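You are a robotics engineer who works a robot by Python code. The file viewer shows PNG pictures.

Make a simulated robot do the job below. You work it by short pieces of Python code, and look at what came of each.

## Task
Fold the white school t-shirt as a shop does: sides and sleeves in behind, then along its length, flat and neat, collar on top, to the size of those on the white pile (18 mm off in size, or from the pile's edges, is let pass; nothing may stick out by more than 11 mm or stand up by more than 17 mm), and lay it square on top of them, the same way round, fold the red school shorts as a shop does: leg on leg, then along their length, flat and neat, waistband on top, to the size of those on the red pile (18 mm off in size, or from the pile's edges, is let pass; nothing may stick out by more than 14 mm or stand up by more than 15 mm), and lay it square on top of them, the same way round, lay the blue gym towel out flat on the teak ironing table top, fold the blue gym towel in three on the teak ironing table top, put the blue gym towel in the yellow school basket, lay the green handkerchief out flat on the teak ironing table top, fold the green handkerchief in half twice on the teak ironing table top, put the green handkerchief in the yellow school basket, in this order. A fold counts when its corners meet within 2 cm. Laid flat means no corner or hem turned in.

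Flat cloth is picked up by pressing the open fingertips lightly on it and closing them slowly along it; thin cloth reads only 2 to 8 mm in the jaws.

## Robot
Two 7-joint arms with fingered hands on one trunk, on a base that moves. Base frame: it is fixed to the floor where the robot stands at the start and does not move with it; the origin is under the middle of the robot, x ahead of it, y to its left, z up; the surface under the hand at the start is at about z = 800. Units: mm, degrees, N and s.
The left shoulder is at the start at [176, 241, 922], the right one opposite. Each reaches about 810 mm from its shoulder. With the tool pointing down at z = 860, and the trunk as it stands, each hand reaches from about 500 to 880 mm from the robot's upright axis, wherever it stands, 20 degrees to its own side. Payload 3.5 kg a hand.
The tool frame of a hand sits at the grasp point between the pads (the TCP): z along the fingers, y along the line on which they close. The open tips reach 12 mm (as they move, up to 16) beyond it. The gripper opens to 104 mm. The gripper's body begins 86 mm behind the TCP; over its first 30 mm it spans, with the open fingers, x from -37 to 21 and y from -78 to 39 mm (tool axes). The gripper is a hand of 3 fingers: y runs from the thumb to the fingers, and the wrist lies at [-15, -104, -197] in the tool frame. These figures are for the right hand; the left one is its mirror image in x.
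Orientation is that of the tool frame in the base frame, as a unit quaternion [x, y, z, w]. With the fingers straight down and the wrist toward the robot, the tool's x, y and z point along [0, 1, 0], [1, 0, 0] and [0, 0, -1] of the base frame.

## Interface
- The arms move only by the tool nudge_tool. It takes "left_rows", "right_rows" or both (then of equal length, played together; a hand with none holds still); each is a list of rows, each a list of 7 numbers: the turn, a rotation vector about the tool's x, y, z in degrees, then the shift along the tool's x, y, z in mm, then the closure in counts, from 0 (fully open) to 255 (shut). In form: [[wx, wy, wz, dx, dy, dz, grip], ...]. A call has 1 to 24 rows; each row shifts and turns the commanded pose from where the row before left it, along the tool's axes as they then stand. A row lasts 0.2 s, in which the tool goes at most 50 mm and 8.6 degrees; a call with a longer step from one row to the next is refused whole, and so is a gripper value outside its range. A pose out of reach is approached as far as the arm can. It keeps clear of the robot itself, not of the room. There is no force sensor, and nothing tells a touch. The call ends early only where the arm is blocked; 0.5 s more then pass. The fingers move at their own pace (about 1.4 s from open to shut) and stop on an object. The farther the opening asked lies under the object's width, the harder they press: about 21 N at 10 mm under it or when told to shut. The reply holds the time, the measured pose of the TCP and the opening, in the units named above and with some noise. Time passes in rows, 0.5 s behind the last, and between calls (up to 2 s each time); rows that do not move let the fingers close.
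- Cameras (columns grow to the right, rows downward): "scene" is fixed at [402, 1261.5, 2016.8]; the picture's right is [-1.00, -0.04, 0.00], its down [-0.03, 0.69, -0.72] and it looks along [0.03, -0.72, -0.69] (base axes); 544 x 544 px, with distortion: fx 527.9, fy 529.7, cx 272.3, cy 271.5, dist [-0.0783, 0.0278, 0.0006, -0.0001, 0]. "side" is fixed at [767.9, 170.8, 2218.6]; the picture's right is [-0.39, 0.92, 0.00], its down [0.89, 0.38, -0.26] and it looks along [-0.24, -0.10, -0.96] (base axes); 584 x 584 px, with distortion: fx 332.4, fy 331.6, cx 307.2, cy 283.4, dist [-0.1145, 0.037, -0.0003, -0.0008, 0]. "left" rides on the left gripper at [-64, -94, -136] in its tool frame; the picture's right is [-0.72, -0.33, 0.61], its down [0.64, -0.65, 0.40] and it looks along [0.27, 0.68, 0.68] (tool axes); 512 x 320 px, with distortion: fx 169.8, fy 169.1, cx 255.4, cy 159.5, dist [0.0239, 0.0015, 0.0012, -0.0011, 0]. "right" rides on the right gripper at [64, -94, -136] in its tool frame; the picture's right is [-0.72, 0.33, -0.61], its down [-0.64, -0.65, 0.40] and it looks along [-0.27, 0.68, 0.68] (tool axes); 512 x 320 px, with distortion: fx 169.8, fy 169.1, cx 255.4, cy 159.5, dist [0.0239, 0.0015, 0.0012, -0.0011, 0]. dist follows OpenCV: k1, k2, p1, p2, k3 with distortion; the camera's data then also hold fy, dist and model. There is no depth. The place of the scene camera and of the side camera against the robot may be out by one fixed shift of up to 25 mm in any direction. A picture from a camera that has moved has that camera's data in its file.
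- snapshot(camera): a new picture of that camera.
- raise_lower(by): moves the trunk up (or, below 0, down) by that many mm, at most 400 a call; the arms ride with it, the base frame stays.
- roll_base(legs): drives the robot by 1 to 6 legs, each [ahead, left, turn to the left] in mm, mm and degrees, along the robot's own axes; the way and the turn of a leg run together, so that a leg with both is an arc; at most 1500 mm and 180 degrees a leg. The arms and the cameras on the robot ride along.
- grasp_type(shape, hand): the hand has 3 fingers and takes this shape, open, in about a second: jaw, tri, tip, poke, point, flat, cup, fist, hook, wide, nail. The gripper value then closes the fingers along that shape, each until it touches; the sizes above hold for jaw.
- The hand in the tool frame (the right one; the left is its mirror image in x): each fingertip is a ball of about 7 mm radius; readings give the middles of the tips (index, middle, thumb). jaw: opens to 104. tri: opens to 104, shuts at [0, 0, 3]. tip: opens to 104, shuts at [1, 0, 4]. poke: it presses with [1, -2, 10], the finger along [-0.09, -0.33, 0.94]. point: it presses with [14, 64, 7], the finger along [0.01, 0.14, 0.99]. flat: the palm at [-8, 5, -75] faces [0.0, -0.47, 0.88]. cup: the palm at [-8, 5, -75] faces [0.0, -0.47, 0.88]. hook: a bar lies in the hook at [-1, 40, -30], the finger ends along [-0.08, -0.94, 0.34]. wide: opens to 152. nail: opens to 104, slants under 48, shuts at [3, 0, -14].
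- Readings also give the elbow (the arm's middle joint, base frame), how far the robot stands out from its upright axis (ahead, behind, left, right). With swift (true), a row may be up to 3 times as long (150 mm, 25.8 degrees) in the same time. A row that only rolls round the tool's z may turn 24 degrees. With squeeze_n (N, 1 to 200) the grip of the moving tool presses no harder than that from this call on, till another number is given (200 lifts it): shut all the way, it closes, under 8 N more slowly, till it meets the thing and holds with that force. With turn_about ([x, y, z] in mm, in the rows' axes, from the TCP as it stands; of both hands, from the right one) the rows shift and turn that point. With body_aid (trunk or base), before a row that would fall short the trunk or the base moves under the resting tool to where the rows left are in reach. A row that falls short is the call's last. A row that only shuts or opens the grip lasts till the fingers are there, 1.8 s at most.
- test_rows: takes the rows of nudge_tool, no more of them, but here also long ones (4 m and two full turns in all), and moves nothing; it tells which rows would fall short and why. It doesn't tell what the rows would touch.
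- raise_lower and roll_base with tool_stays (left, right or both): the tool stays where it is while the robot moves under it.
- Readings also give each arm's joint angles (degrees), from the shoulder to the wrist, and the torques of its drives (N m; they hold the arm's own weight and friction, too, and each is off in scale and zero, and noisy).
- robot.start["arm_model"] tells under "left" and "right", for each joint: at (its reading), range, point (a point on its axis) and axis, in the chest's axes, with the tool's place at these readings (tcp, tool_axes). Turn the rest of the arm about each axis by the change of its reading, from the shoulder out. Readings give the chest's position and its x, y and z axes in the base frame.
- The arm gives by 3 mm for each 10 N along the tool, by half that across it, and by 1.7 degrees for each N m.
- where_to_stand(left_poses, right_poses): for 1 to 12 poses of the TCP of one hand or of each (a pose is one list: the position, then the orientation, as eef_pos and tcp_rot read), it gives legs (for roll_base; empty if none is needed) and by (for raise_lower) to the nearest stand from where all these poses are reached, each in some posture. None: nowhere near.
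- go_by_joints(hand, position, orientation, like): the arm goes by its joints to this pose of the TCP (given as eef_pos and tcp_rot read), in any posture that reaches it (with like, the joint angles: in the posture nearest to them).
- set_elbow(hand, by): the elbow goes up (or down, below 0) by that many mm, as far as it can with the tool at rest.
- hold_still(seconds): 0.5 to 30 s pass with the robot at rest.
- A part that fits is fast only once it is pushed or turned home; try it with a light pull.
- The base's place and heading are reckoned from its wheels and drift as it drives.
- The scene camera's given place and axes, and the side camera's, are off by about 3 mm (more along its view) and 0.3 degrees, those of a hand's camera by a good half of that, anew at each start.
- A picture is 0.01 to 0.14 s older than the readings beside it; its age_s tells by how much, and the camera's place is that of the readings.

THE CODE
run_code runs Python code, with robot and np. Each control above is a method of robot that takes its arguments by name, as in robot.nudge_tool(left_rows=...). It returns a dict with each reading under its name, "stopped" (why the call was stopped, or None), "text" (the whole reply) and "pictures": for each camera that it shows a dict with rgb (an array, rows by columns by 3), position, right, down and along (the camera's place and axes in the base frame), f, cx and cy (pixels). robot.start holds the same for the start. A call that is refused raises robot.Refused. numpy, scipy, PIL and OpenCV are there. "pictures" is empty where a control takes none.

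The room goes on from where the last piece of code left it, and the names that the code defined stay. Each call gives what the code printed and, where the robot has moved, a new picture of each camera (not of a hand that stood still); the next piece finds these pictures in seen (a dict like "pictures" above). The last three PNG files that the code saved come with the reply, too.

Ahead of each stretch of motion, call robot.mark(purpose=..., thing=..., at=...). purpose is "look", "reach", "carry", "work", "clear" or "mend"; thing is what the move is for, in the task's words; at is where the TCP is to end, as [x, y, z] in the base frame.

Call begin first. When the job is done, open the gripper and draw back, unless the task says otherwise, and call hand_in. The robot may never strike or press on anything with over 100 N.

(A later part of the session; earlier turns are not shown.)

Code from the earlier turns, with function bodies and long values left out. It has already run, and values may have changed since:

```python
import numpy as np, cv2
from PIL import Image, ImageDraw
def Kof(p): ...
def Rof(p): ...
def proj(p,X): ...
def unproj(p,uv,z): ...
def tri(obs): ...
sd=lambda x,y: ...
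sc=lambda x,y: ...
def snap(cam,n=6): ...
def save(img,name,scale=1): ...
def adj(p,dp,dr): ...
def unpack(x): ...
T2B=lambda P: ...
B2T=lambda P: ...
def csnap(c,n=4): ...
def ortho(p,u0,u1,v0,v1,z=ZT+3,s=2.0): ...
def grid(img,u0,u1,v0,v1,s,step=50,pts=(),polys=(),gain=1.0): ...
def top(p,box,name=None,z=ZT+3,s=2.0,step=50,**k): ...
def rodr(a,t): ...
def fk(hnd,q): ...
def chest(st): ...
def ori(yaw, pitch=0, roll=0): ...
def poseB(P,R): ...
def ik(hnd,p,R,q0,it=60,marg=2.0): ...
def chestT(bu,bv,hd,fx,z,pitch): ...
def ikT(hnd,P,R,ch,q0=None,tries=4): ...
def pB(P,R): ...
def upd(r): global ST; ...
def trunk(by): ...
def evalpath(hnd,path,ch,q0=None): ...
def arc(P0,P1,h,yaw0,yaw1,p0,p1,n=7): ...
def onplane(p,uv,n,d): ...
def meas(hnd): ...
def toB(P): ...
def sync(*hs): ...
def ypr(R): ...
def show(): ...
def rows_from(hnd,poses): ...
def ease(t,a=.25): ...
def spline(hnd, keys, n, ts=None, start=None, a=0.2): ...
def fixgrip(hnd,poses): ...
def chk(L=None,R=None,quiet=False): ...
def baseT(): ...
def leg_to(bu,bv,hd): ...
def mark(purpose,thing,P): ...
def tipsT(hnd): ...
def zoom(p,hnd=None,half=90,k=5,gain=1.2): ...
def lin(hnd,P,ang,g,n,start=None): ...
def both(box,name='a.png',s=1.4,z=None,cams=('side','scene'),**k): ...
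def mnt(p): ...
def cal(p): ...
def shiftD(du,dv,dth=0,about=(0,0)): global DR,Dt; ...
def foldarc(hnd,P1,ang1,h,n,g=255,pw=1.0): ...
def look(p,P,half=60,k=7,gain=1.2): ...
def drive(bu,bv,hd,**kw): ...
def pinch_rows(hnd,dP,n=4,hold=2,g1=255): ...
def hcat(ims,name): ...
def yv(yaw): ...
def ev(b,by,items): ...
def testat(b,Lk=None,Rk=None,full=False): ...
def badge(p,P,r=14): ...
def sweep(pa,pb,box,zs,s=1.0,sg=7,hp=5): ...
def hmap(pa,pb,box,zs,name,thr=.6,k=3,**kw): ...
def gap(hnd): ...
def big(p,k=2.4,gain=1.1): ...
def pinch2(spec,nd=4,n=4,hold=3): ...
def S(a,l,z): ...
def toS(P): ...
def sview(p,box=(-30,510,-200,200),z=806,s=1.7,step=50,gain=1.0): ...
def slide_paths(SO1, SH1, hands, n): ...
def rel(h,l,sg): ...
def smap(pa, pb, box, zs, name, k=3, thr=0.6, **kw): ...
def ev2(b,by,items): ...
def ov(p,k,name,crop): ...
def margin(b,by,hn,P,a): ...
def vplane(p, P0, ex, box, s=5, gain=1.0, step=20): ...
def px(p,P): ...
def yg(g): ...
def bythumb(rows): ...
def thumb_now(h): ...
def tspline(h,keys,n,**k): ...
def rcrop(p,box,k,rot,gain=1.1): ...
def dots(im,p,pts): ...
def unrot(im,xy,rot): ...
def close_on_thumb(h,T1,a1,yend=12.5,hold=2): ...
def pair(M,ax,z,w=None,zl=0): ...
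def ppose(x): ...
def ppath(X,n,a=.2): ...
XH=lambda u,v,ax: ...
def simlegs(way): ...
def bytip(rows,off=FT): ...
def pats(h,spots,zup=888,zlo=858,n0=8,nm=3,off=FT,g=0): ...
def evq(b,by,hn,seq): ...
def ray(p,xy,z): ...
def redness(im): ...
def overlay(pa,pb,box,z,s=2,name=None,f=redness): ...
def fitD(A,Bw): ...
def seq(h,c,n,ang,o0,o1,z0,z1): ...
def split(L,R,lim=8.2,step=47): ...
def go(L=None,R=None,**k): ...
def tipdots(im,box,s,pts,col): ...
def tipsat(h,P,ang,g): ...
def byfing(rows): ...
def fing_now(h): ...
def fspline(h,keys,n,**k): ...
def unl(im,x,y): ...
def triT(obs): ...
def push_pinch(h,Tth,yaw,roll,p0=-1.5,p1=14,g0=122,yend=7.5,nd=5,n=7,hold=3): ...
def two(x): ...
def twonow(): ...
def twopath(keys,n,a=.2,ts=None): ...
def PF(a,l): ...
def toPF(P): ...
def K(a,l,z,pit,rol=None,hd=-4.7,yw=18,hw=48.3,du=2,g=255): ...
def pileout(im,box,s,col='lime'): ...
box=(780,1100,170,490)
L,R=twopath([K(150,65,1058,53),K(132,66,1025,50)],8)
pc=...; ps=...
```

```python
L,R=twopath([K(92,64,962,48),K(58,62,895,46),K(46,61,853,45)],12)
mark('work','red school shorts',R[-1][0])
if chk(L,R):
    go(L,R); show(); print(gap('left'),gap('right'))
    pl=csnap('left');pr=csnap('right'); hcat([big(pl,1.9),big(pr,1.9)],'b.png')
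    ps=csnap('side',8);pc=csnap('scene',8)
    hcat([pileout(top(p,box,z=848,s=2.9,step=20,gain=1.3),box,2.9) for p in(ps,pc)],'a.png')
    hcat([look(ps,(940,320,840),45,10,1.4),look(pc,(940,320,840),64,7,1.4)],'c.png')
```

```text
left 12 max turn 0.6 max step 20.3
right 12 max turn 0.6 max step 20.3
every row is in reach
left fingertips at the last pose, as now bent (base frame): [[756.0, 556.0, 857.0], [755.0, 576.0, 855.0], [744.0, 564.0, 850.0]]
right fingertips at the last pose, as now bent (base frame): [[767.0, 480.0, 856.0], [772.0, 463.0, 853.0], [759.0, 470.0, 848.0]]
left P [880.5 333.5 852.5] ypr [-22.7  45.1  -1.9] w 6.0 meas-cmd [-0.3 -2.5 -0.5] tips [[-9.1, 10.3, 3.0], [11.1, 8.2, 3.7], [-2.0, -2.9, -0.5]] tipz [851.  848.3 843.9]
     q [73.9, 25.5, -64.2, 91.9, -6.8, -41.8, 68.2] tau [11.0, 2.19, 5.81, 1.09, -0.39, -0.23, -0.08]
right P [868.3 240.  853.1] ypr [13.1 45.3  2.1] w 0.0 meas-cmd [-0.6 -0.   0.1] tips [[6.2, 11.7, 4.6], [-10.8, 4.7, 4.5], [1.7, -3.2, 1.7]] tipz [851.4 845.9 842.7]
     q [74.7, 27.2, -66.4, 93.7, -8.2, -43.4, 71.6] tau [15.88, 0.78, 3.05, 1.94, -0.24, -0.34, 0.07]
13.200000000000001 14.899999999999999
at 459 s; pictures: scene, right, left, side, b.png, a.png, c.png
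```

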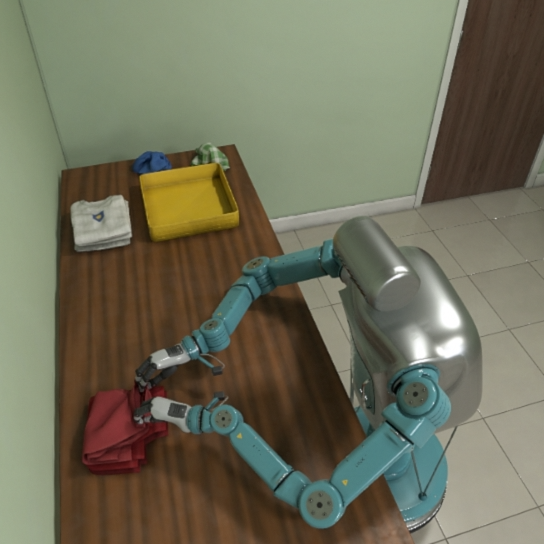

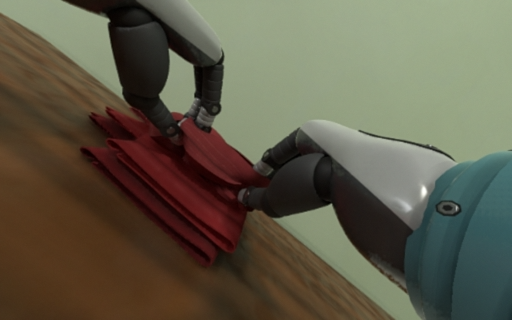

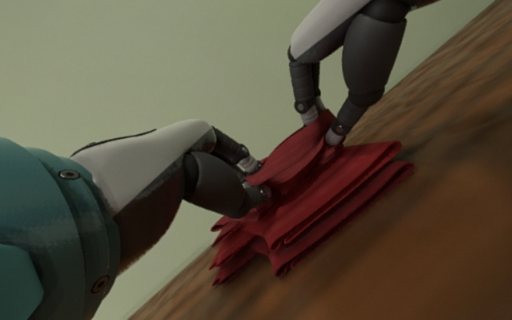

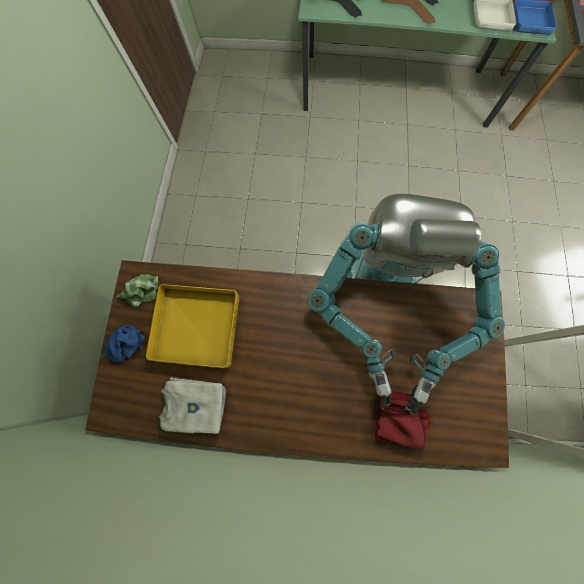

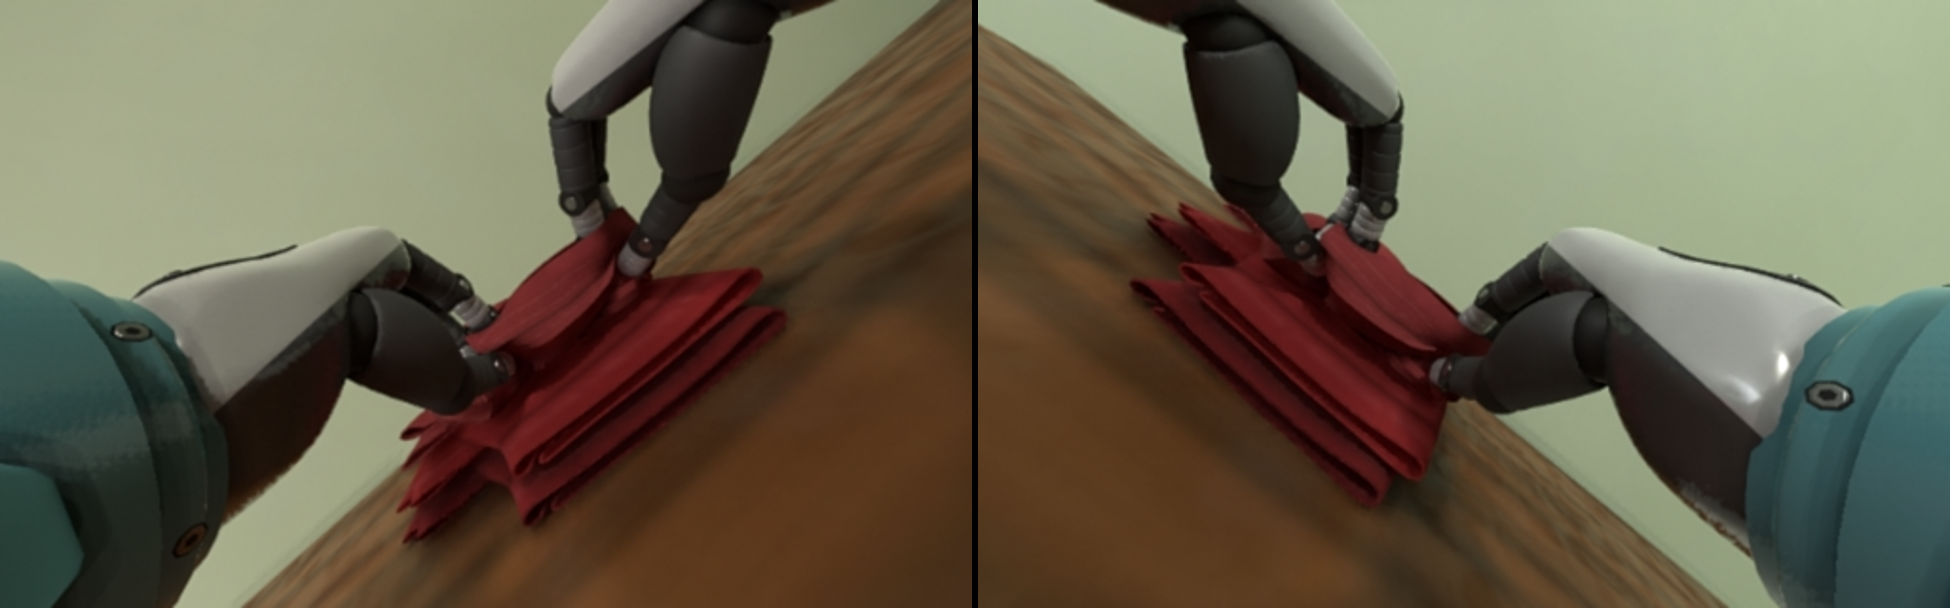

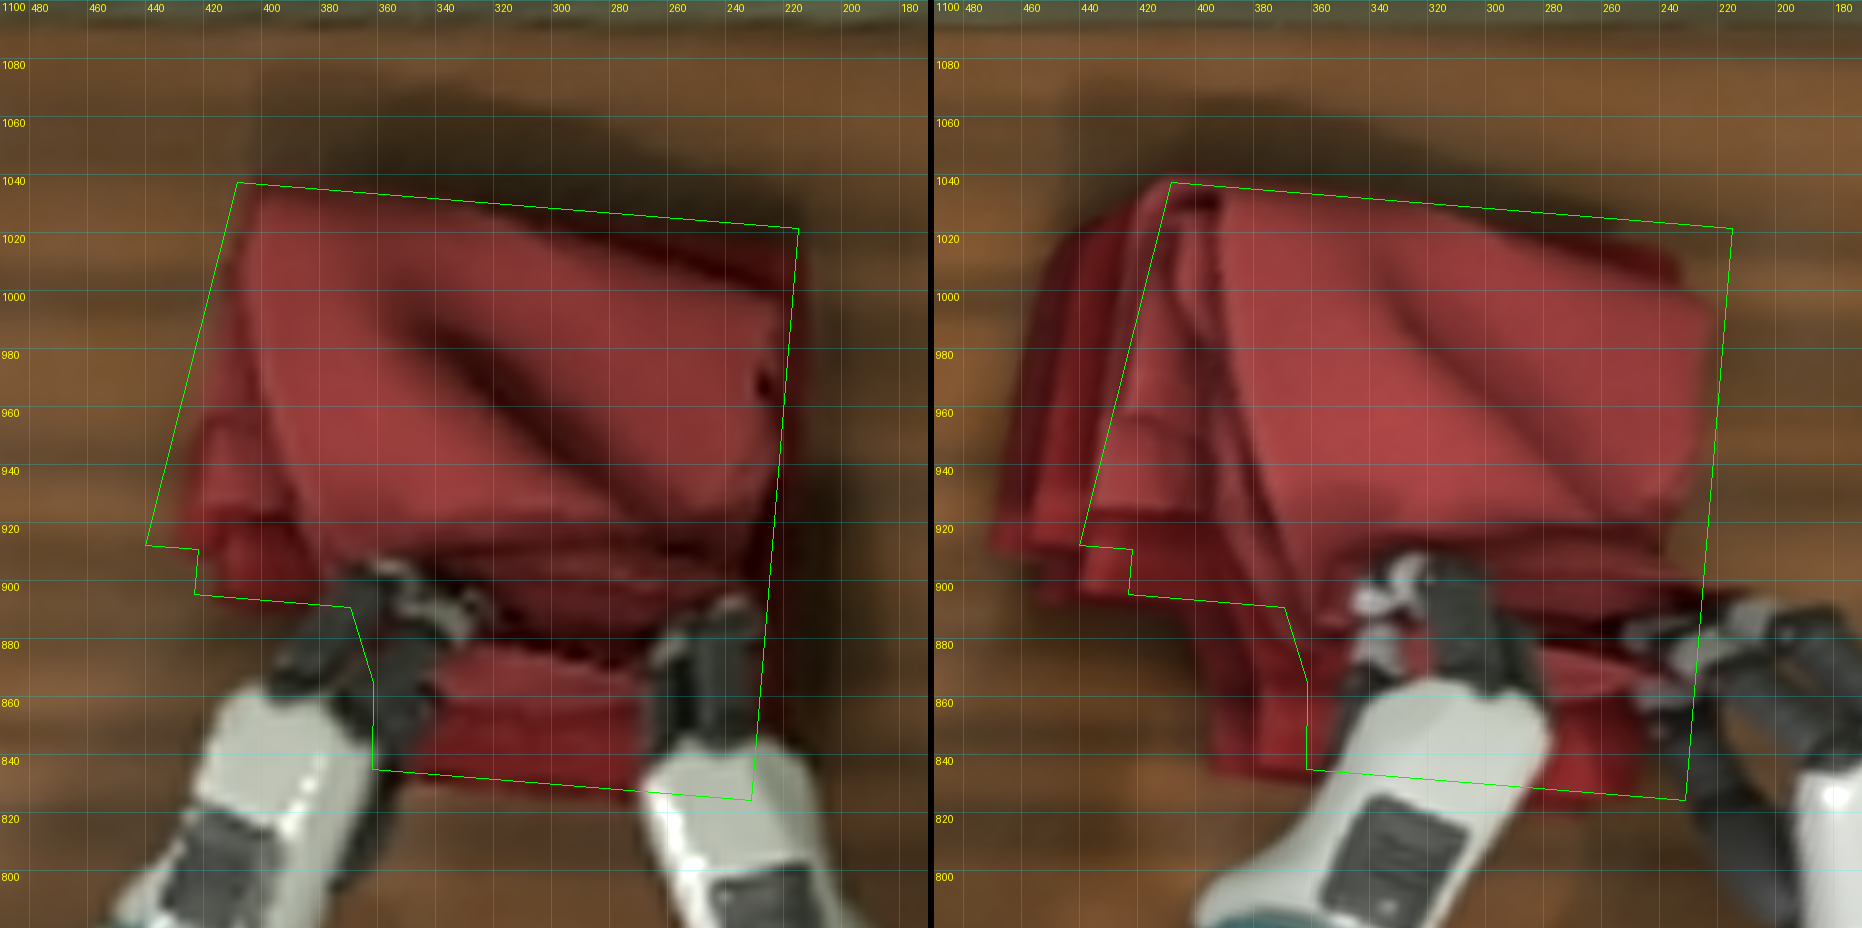

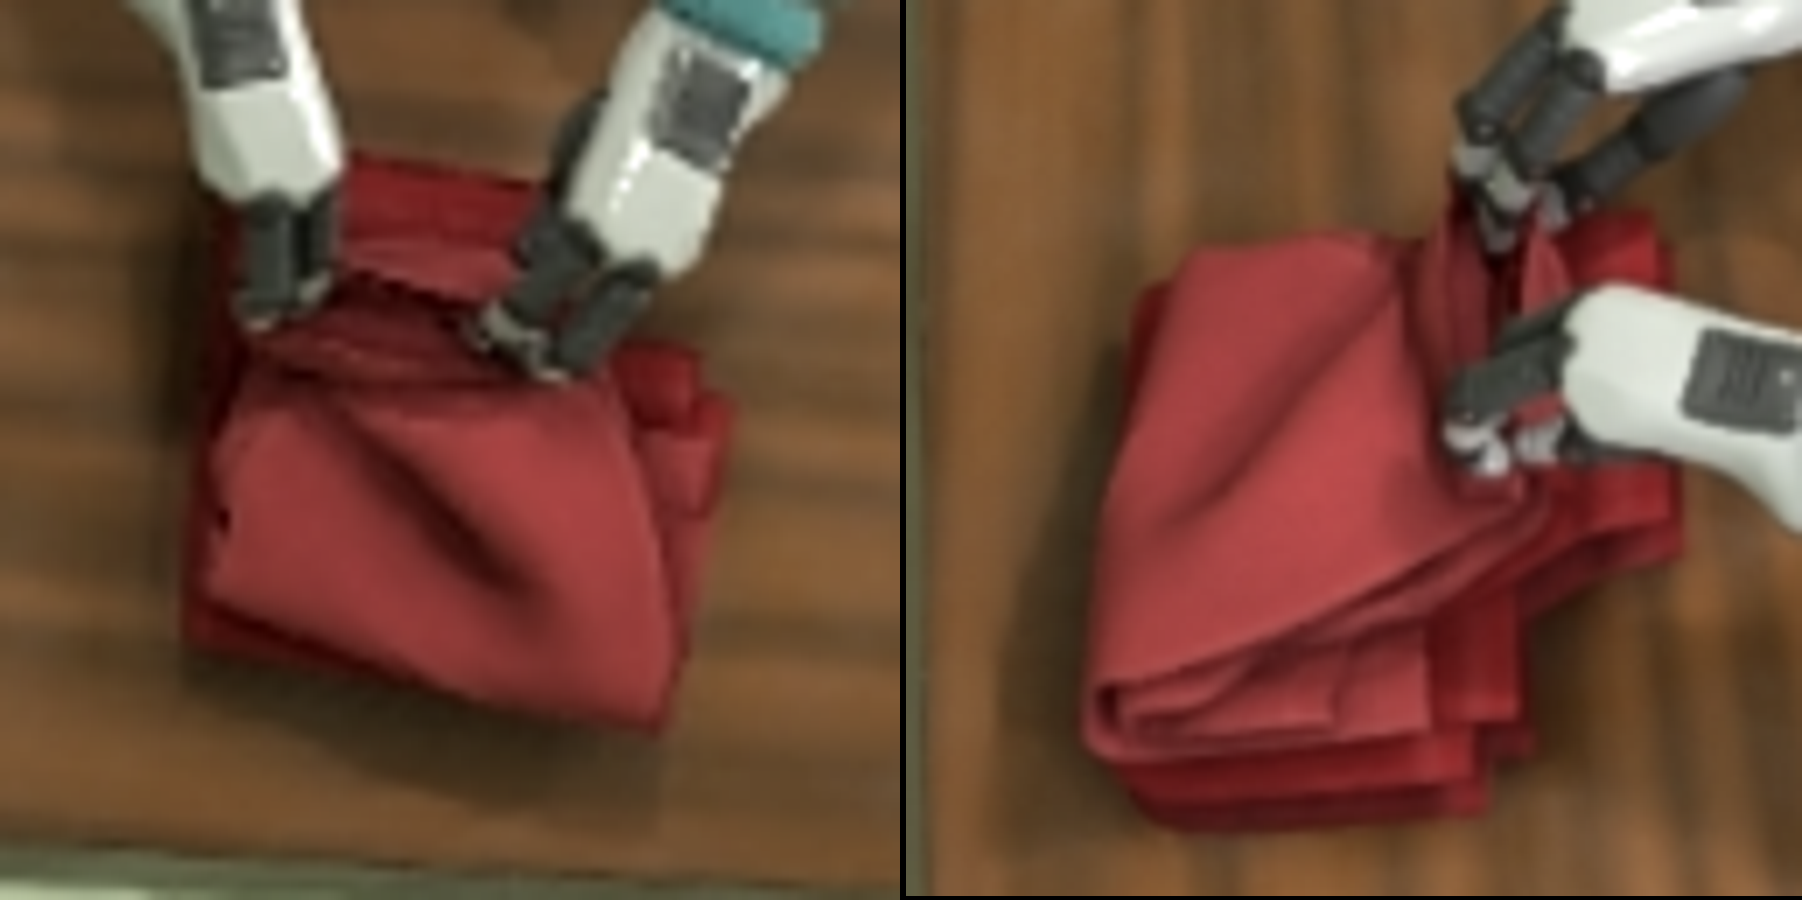

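```python
g=hmap(ps,pc,(840,1070,190,460),np.arange(815,890,1.),None,k=3)
ims=[pileout(top(p,(900,1060,190,330),z=858,s=5,step=20,gain=1.6),(900,1060,190,330),5) for p in(ps,pc)]
hcat(ims,'a.png'); g.save('b.png')
```

```text
at 459 s; pictures: a.png, b.png
```

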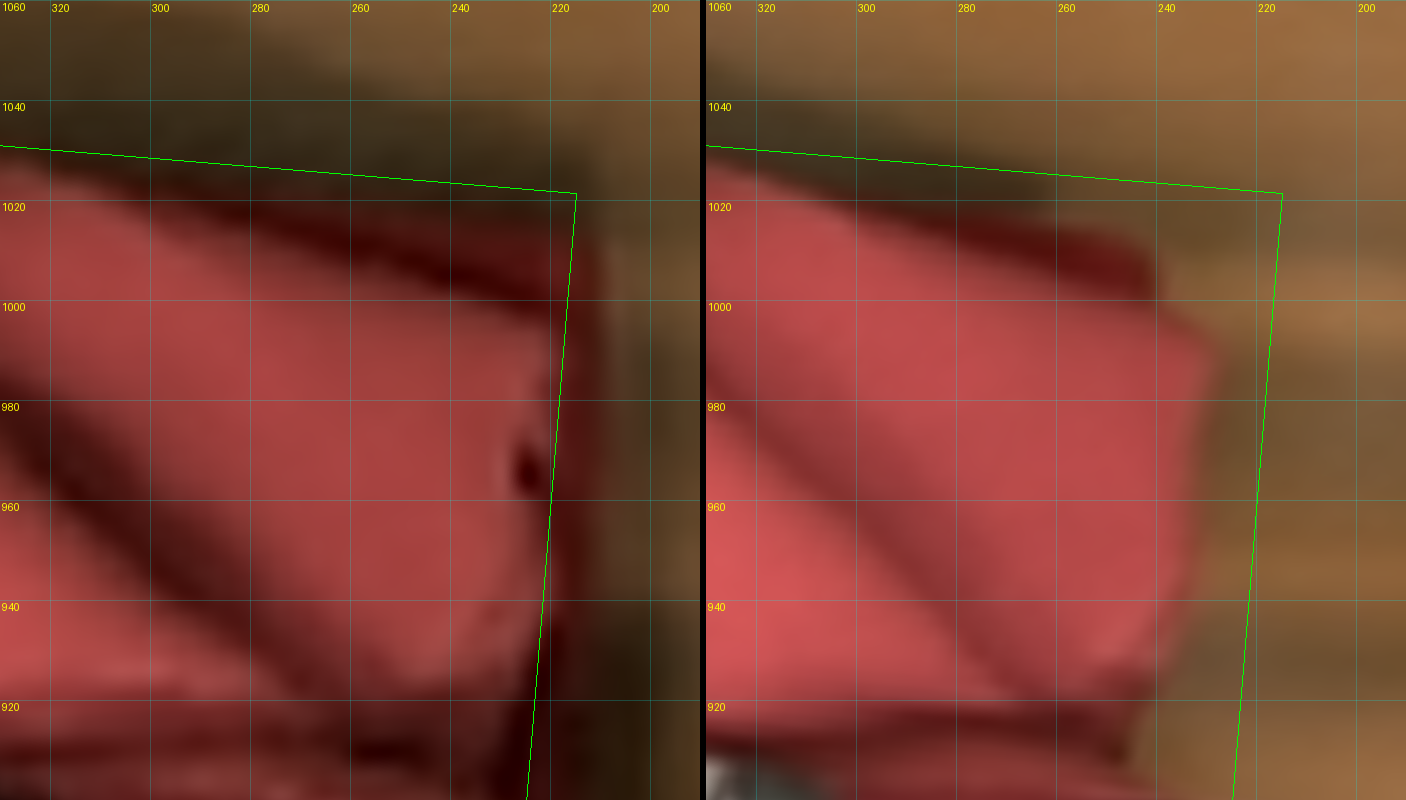

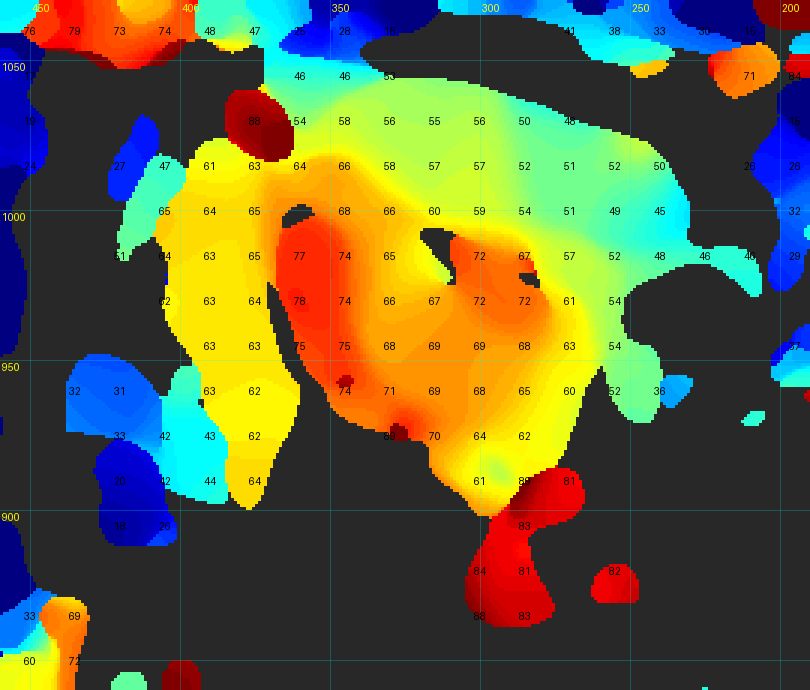

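```python
L,R=twopath([K(62,62,915,47),K(125,64,1005,52),K(198,64,1053,57)],13)
mark('mend','red school shorts',R[-1][0])
if chk(L,R):
    go(L,R); show(); print(gap('left'),gap('right'))
    pl=csnap('left');pr=csnap('right'); hcat([big(pl,1.9),big(pr,1.9)],'b.png')
    ps=csnap('side',8);pc=csnap('scene',8)
    hcat([pileout(top(p,box,z=832,s=2.9,step=20,gain=1.3),box,2.9) for p in(ps,pc)],'a.png')
    hcat([look(ps,(990,320,920),45,10,1.4),look(pc,(990,320,920),64,7,1.4)],'c.png')
```

```text
left 13 max turn 1.4 max step 25.9
right 13 max turn 1.4 max step 25.9
every row is in reach
left fingertips at the last pose, as now bent (base frame): [[903.0, 587.0, 1059.0], [904.0, 607.0, 1057.0], [894.0, 595.0, 1050.0]]
right fingertips at the last pose, as now bent (base frame): [[914.0, 512.0, 1058.0], [920.0, 495.0, 1055.0], [908.0, 503.0, 1049.0]]
left P [1033.5  325.5 1051.6] ypr [-22.8  56.9  -0. ] w 6.1 meas-cmd [ 1.  -1.  -1.4] tips [[-9.1, 10.3, 3.0], [10.7, 7.1, 2.9], [-2.0, -2.9, -0.5]] tipz [1051.6 1049.  1042.4]
     q [104.3, 4.1, -65.0, 34.9, 14.0, -11.9, 52.4] tau [15.77, 0.64, 4.52, 2.02, -0.31, 0.41, 0.12]
right P [1020.5  230.1 1053.5] ypr [13.4 56.9 -0.2] w 0.0 meas-cmd [-0.1 -0.5  0.5] tips [[7.0, 10.6, 5.4], [-10.3, 3.8, 3.9], [1.7, -3.2, 1.7]] tipz [1052.4 1047.6 1042.9]
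     q [103.7, 6.3, -65.7, 40.0, 11.2, -15.1, 55.8] tau [24.28, 0.14, 2.65, 2.71, -0.27, 0.28, 0.2]
13.200000000000001 13.8
at 462 s; pictures: scene, right, left, side, b.png, a.png, c.png
```

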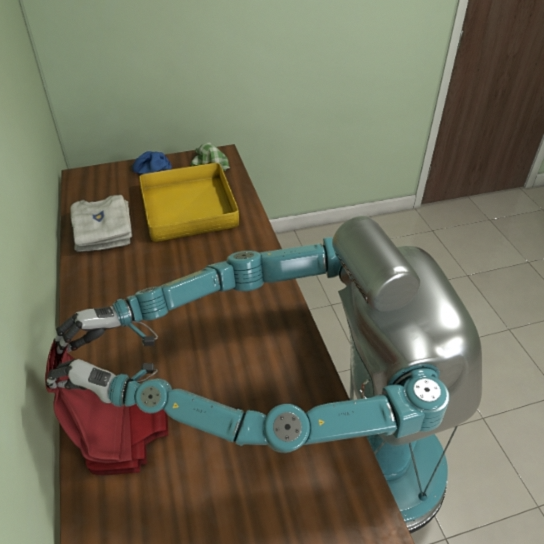

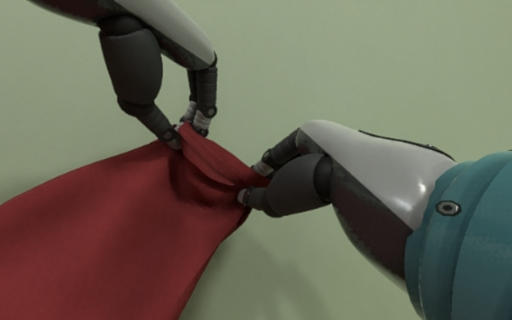

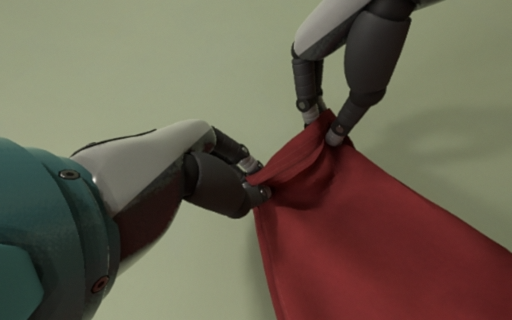

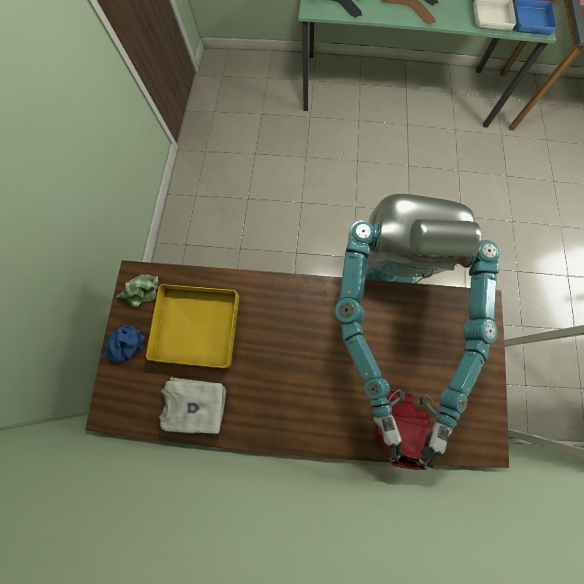

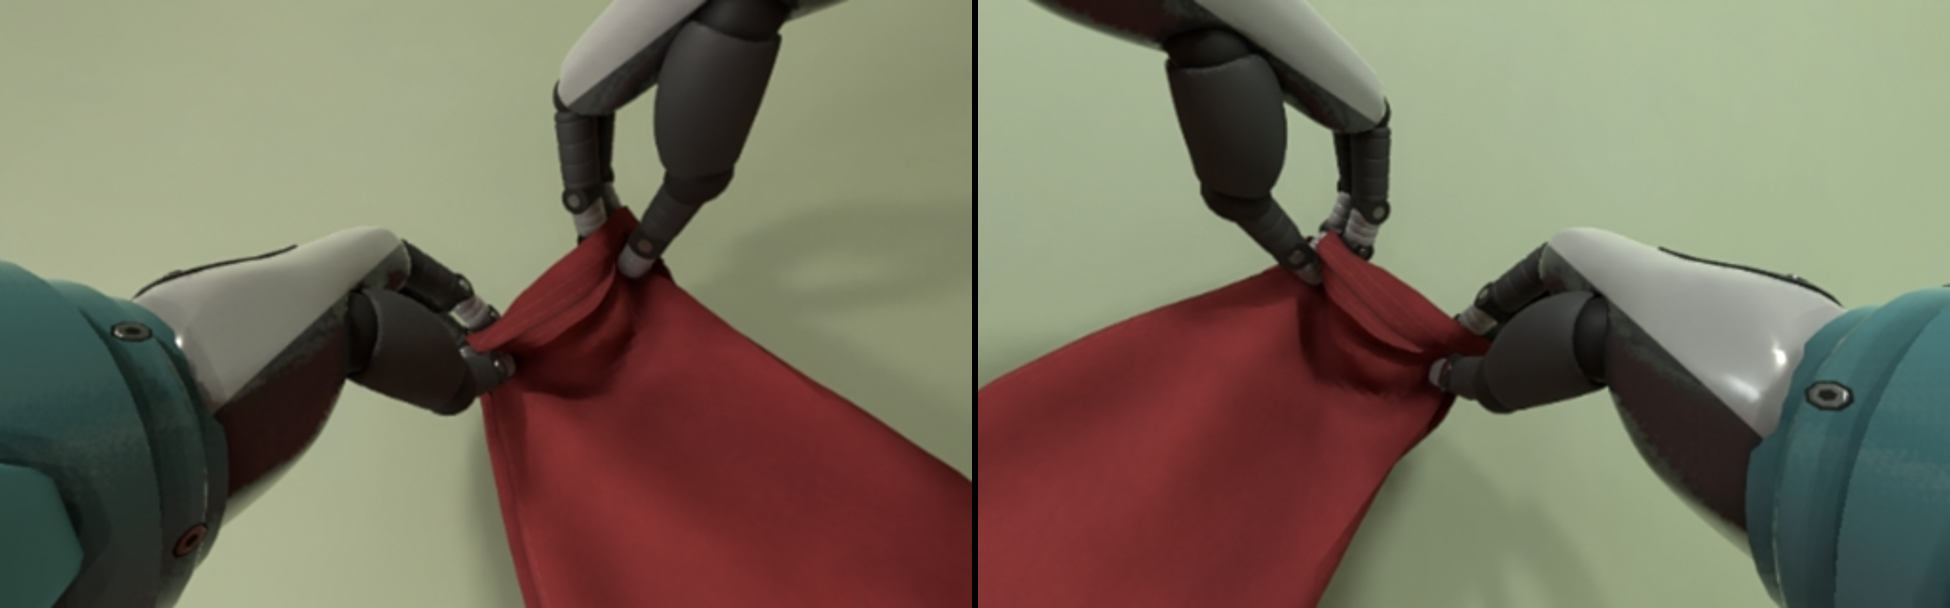

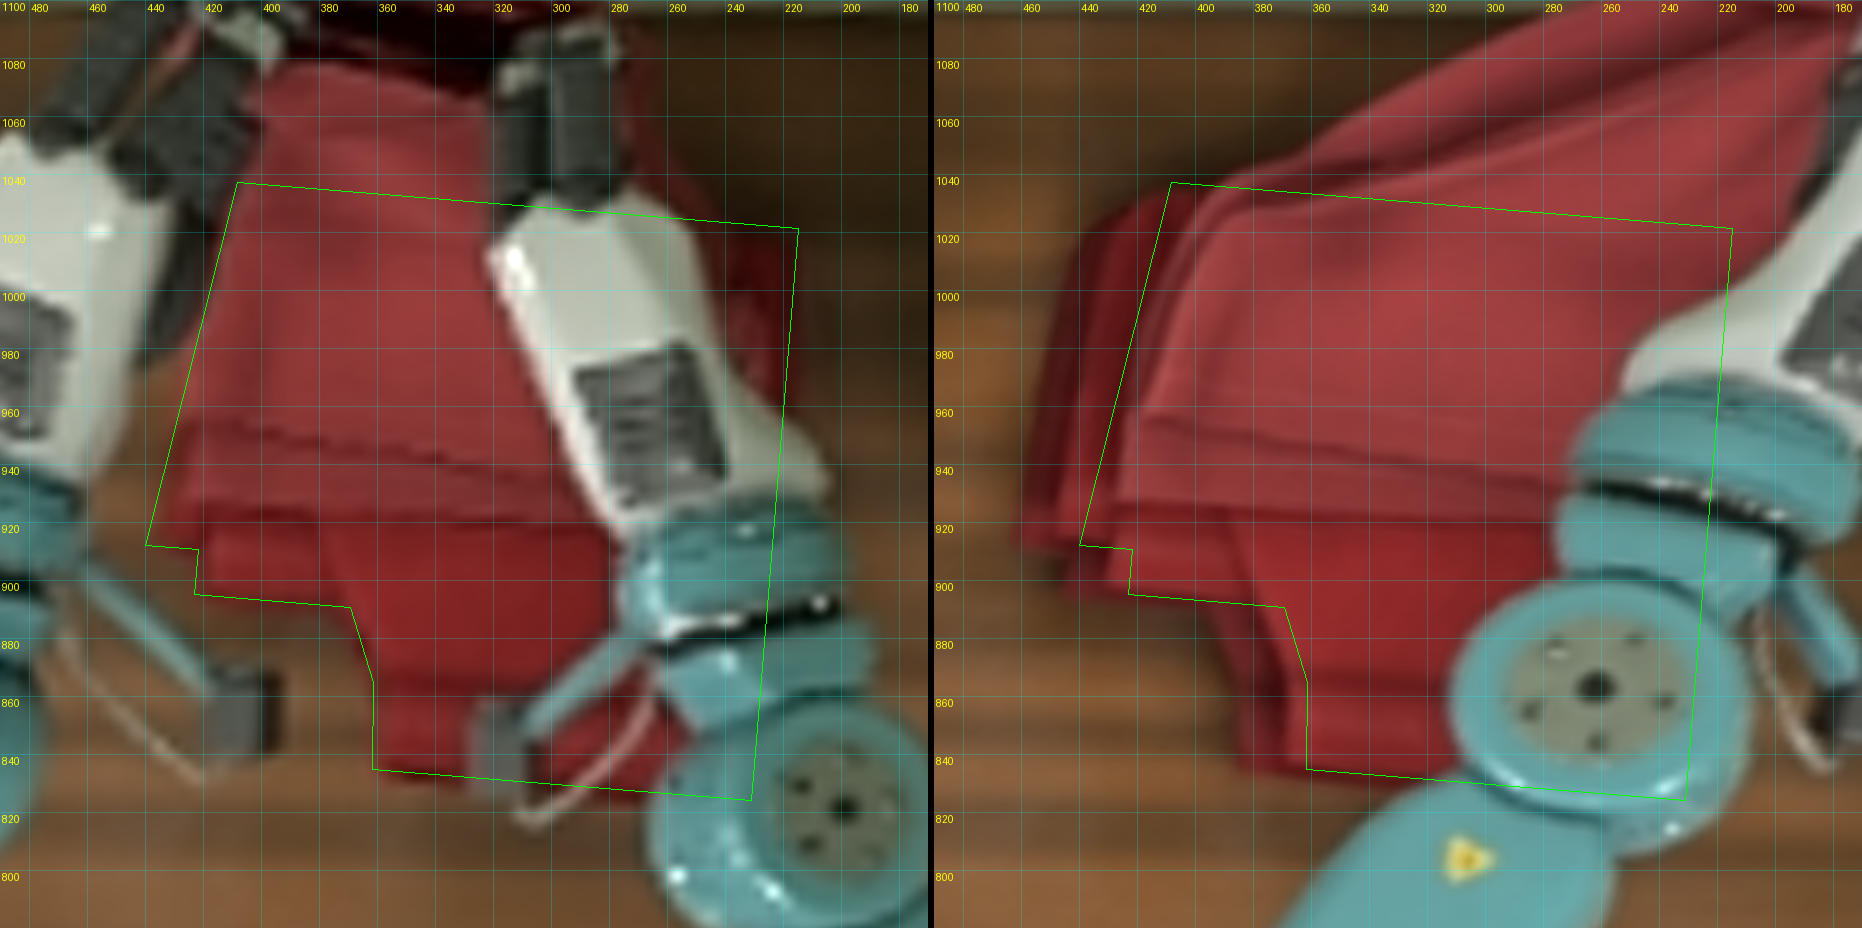

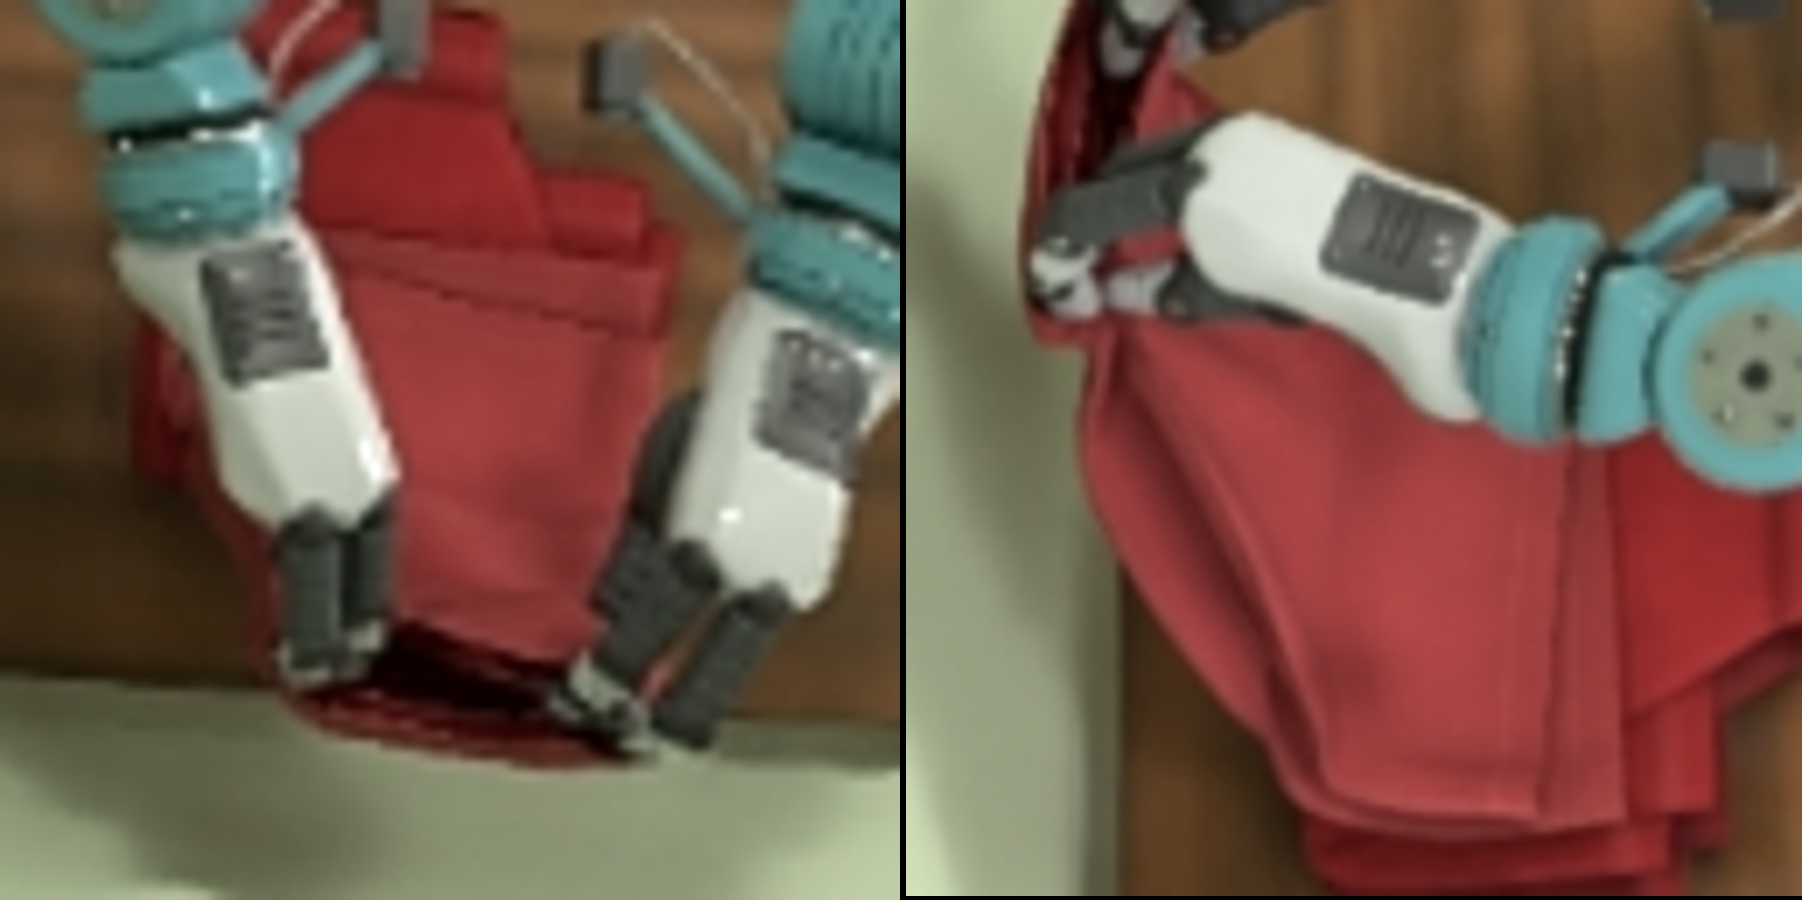

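```python
L,R=twopath([K(213,63,1030,60),K(216,62,992,61)],6)
mark('work','red school shorts',R[-1][0])
if chk(L,R):
    go(L,R); show(); print(gap('left'),gap('right'))
    pl=csnap('left');pr=csnap('right'); hcat([big(pl,1.9),big(pr,1.9)],'b.png')
    ps=csnap('side',8);pc=csnap('scene',8)
    hcat([look(ps,(990,320,900),45,10,1.4),look(pc,(990,320,900),64,7,1.4)],'c.png')
```

```text
left 6 max turn 1.6 max step 13.9
right 6 max turn 1.6 max step 13.9
left hand would fall short: row 4 (row 4: the arm is stretched; short by 7.0 mm and 0.0 degrees; the last pose is in reach with the trunk moved by -50.0 mm; with body_aid the robot looks for a place from which the rows are in reach)
left fingertips at the last pose, as now bent (base frame): [[921.0, 589.0, 998.0], [921.0, 609.0, 996.0], [912.0, 597.0, 989.0]]
right fingertips at the last pose, as now bent (base frame): [[932.0, 514.0, 998.0], [937.0, 496.0, 994.0], [927.0, 505.0, 988.0]]
at 462 s; pictures: scene, side
```

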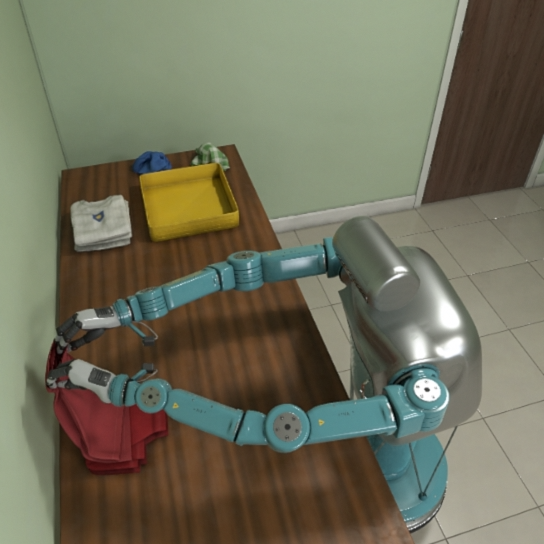

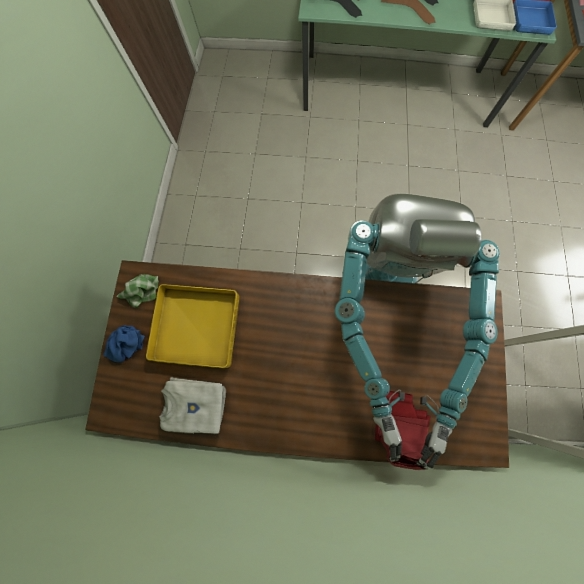

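```python
L,R=twopath([K(207,62,1030,60,hd=-2,du=-2),K(208,61,992,61,hd=-2,du=-4)],6)
mark('work','red school shorts',R[-1][0]); print(toPF(L[-1][0]),toPF(R[-1][0]))
if chk(L,R):
    go(L,R); show(); print(gap('left'),gap('right'))
    pl=csnap('left');pr=csnap('right'); hcat([big(pl,1.9),big(pr,1.9)],'b.png')
    ps=csnap('side',8);pc=csnap('scene',8)
    hcat([look(ps,(990,320,900),45,10,1.4),look(pc,(990,320,900),64,7,1.4)],'c.png')
```

```text
[201.72919893 109.05795516] [214.27080107  12.94204484]
left 6 max turn 2.3 max step 13.1
right 6 max turn 2.3 max step 14.8
every row is in reach
left fingertips at the last pose, as now bent (base frame): [[905.0, 585.0, 998.0], [905.0, 605.0, 996.0], [896.0, 593.0, 989.0]]
right fingertips at the last pose, as now bent (base frame): [[932.0, 513.0, 998.0], [938.0, 495.0, 994.0], [928.0, 505.0, 987.0]]
left P [1034.5  322.3  990.8] ypr [-19.9  61.2   0.2] w 2.5 meas-cmd [ 0.5 -0.9 -1.2] tips [[-6.4, 10.8, 5.3], [10.7, 7.1, 2.9], [-1.6, -3.7, 0.7]] tipz [990.7 988.7 980.2]
     q [89.2, -3.2, -33.4, 35.1, -27.3, -7.1, 57.3] tau [15.38, 0.29, 2.99, 4.4, -0.22, 0.31, 0.04]
right P [1037.5  226.7  990.4] ypr [15.9 60.8 -0. ] w 0.0 meas-cmd [-1.1  0.3 -1.6] tips [[7.2, 10.4, 6.4], [-10.5, 4.2, 3.3], [1.2, -3.6, 3.7]] tipz [989.4 985.5 978.5]
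     q [98.1, -4.4, -43.5, 16.0, -1.5, 7.3, 44.1] tau [24.33, 0.55, 0.75, 5.19, 0.09, 0.6, 0.12]
14.5 14.0
at 464 s; pictures: scene, right, left, side, b.png, c.png
```

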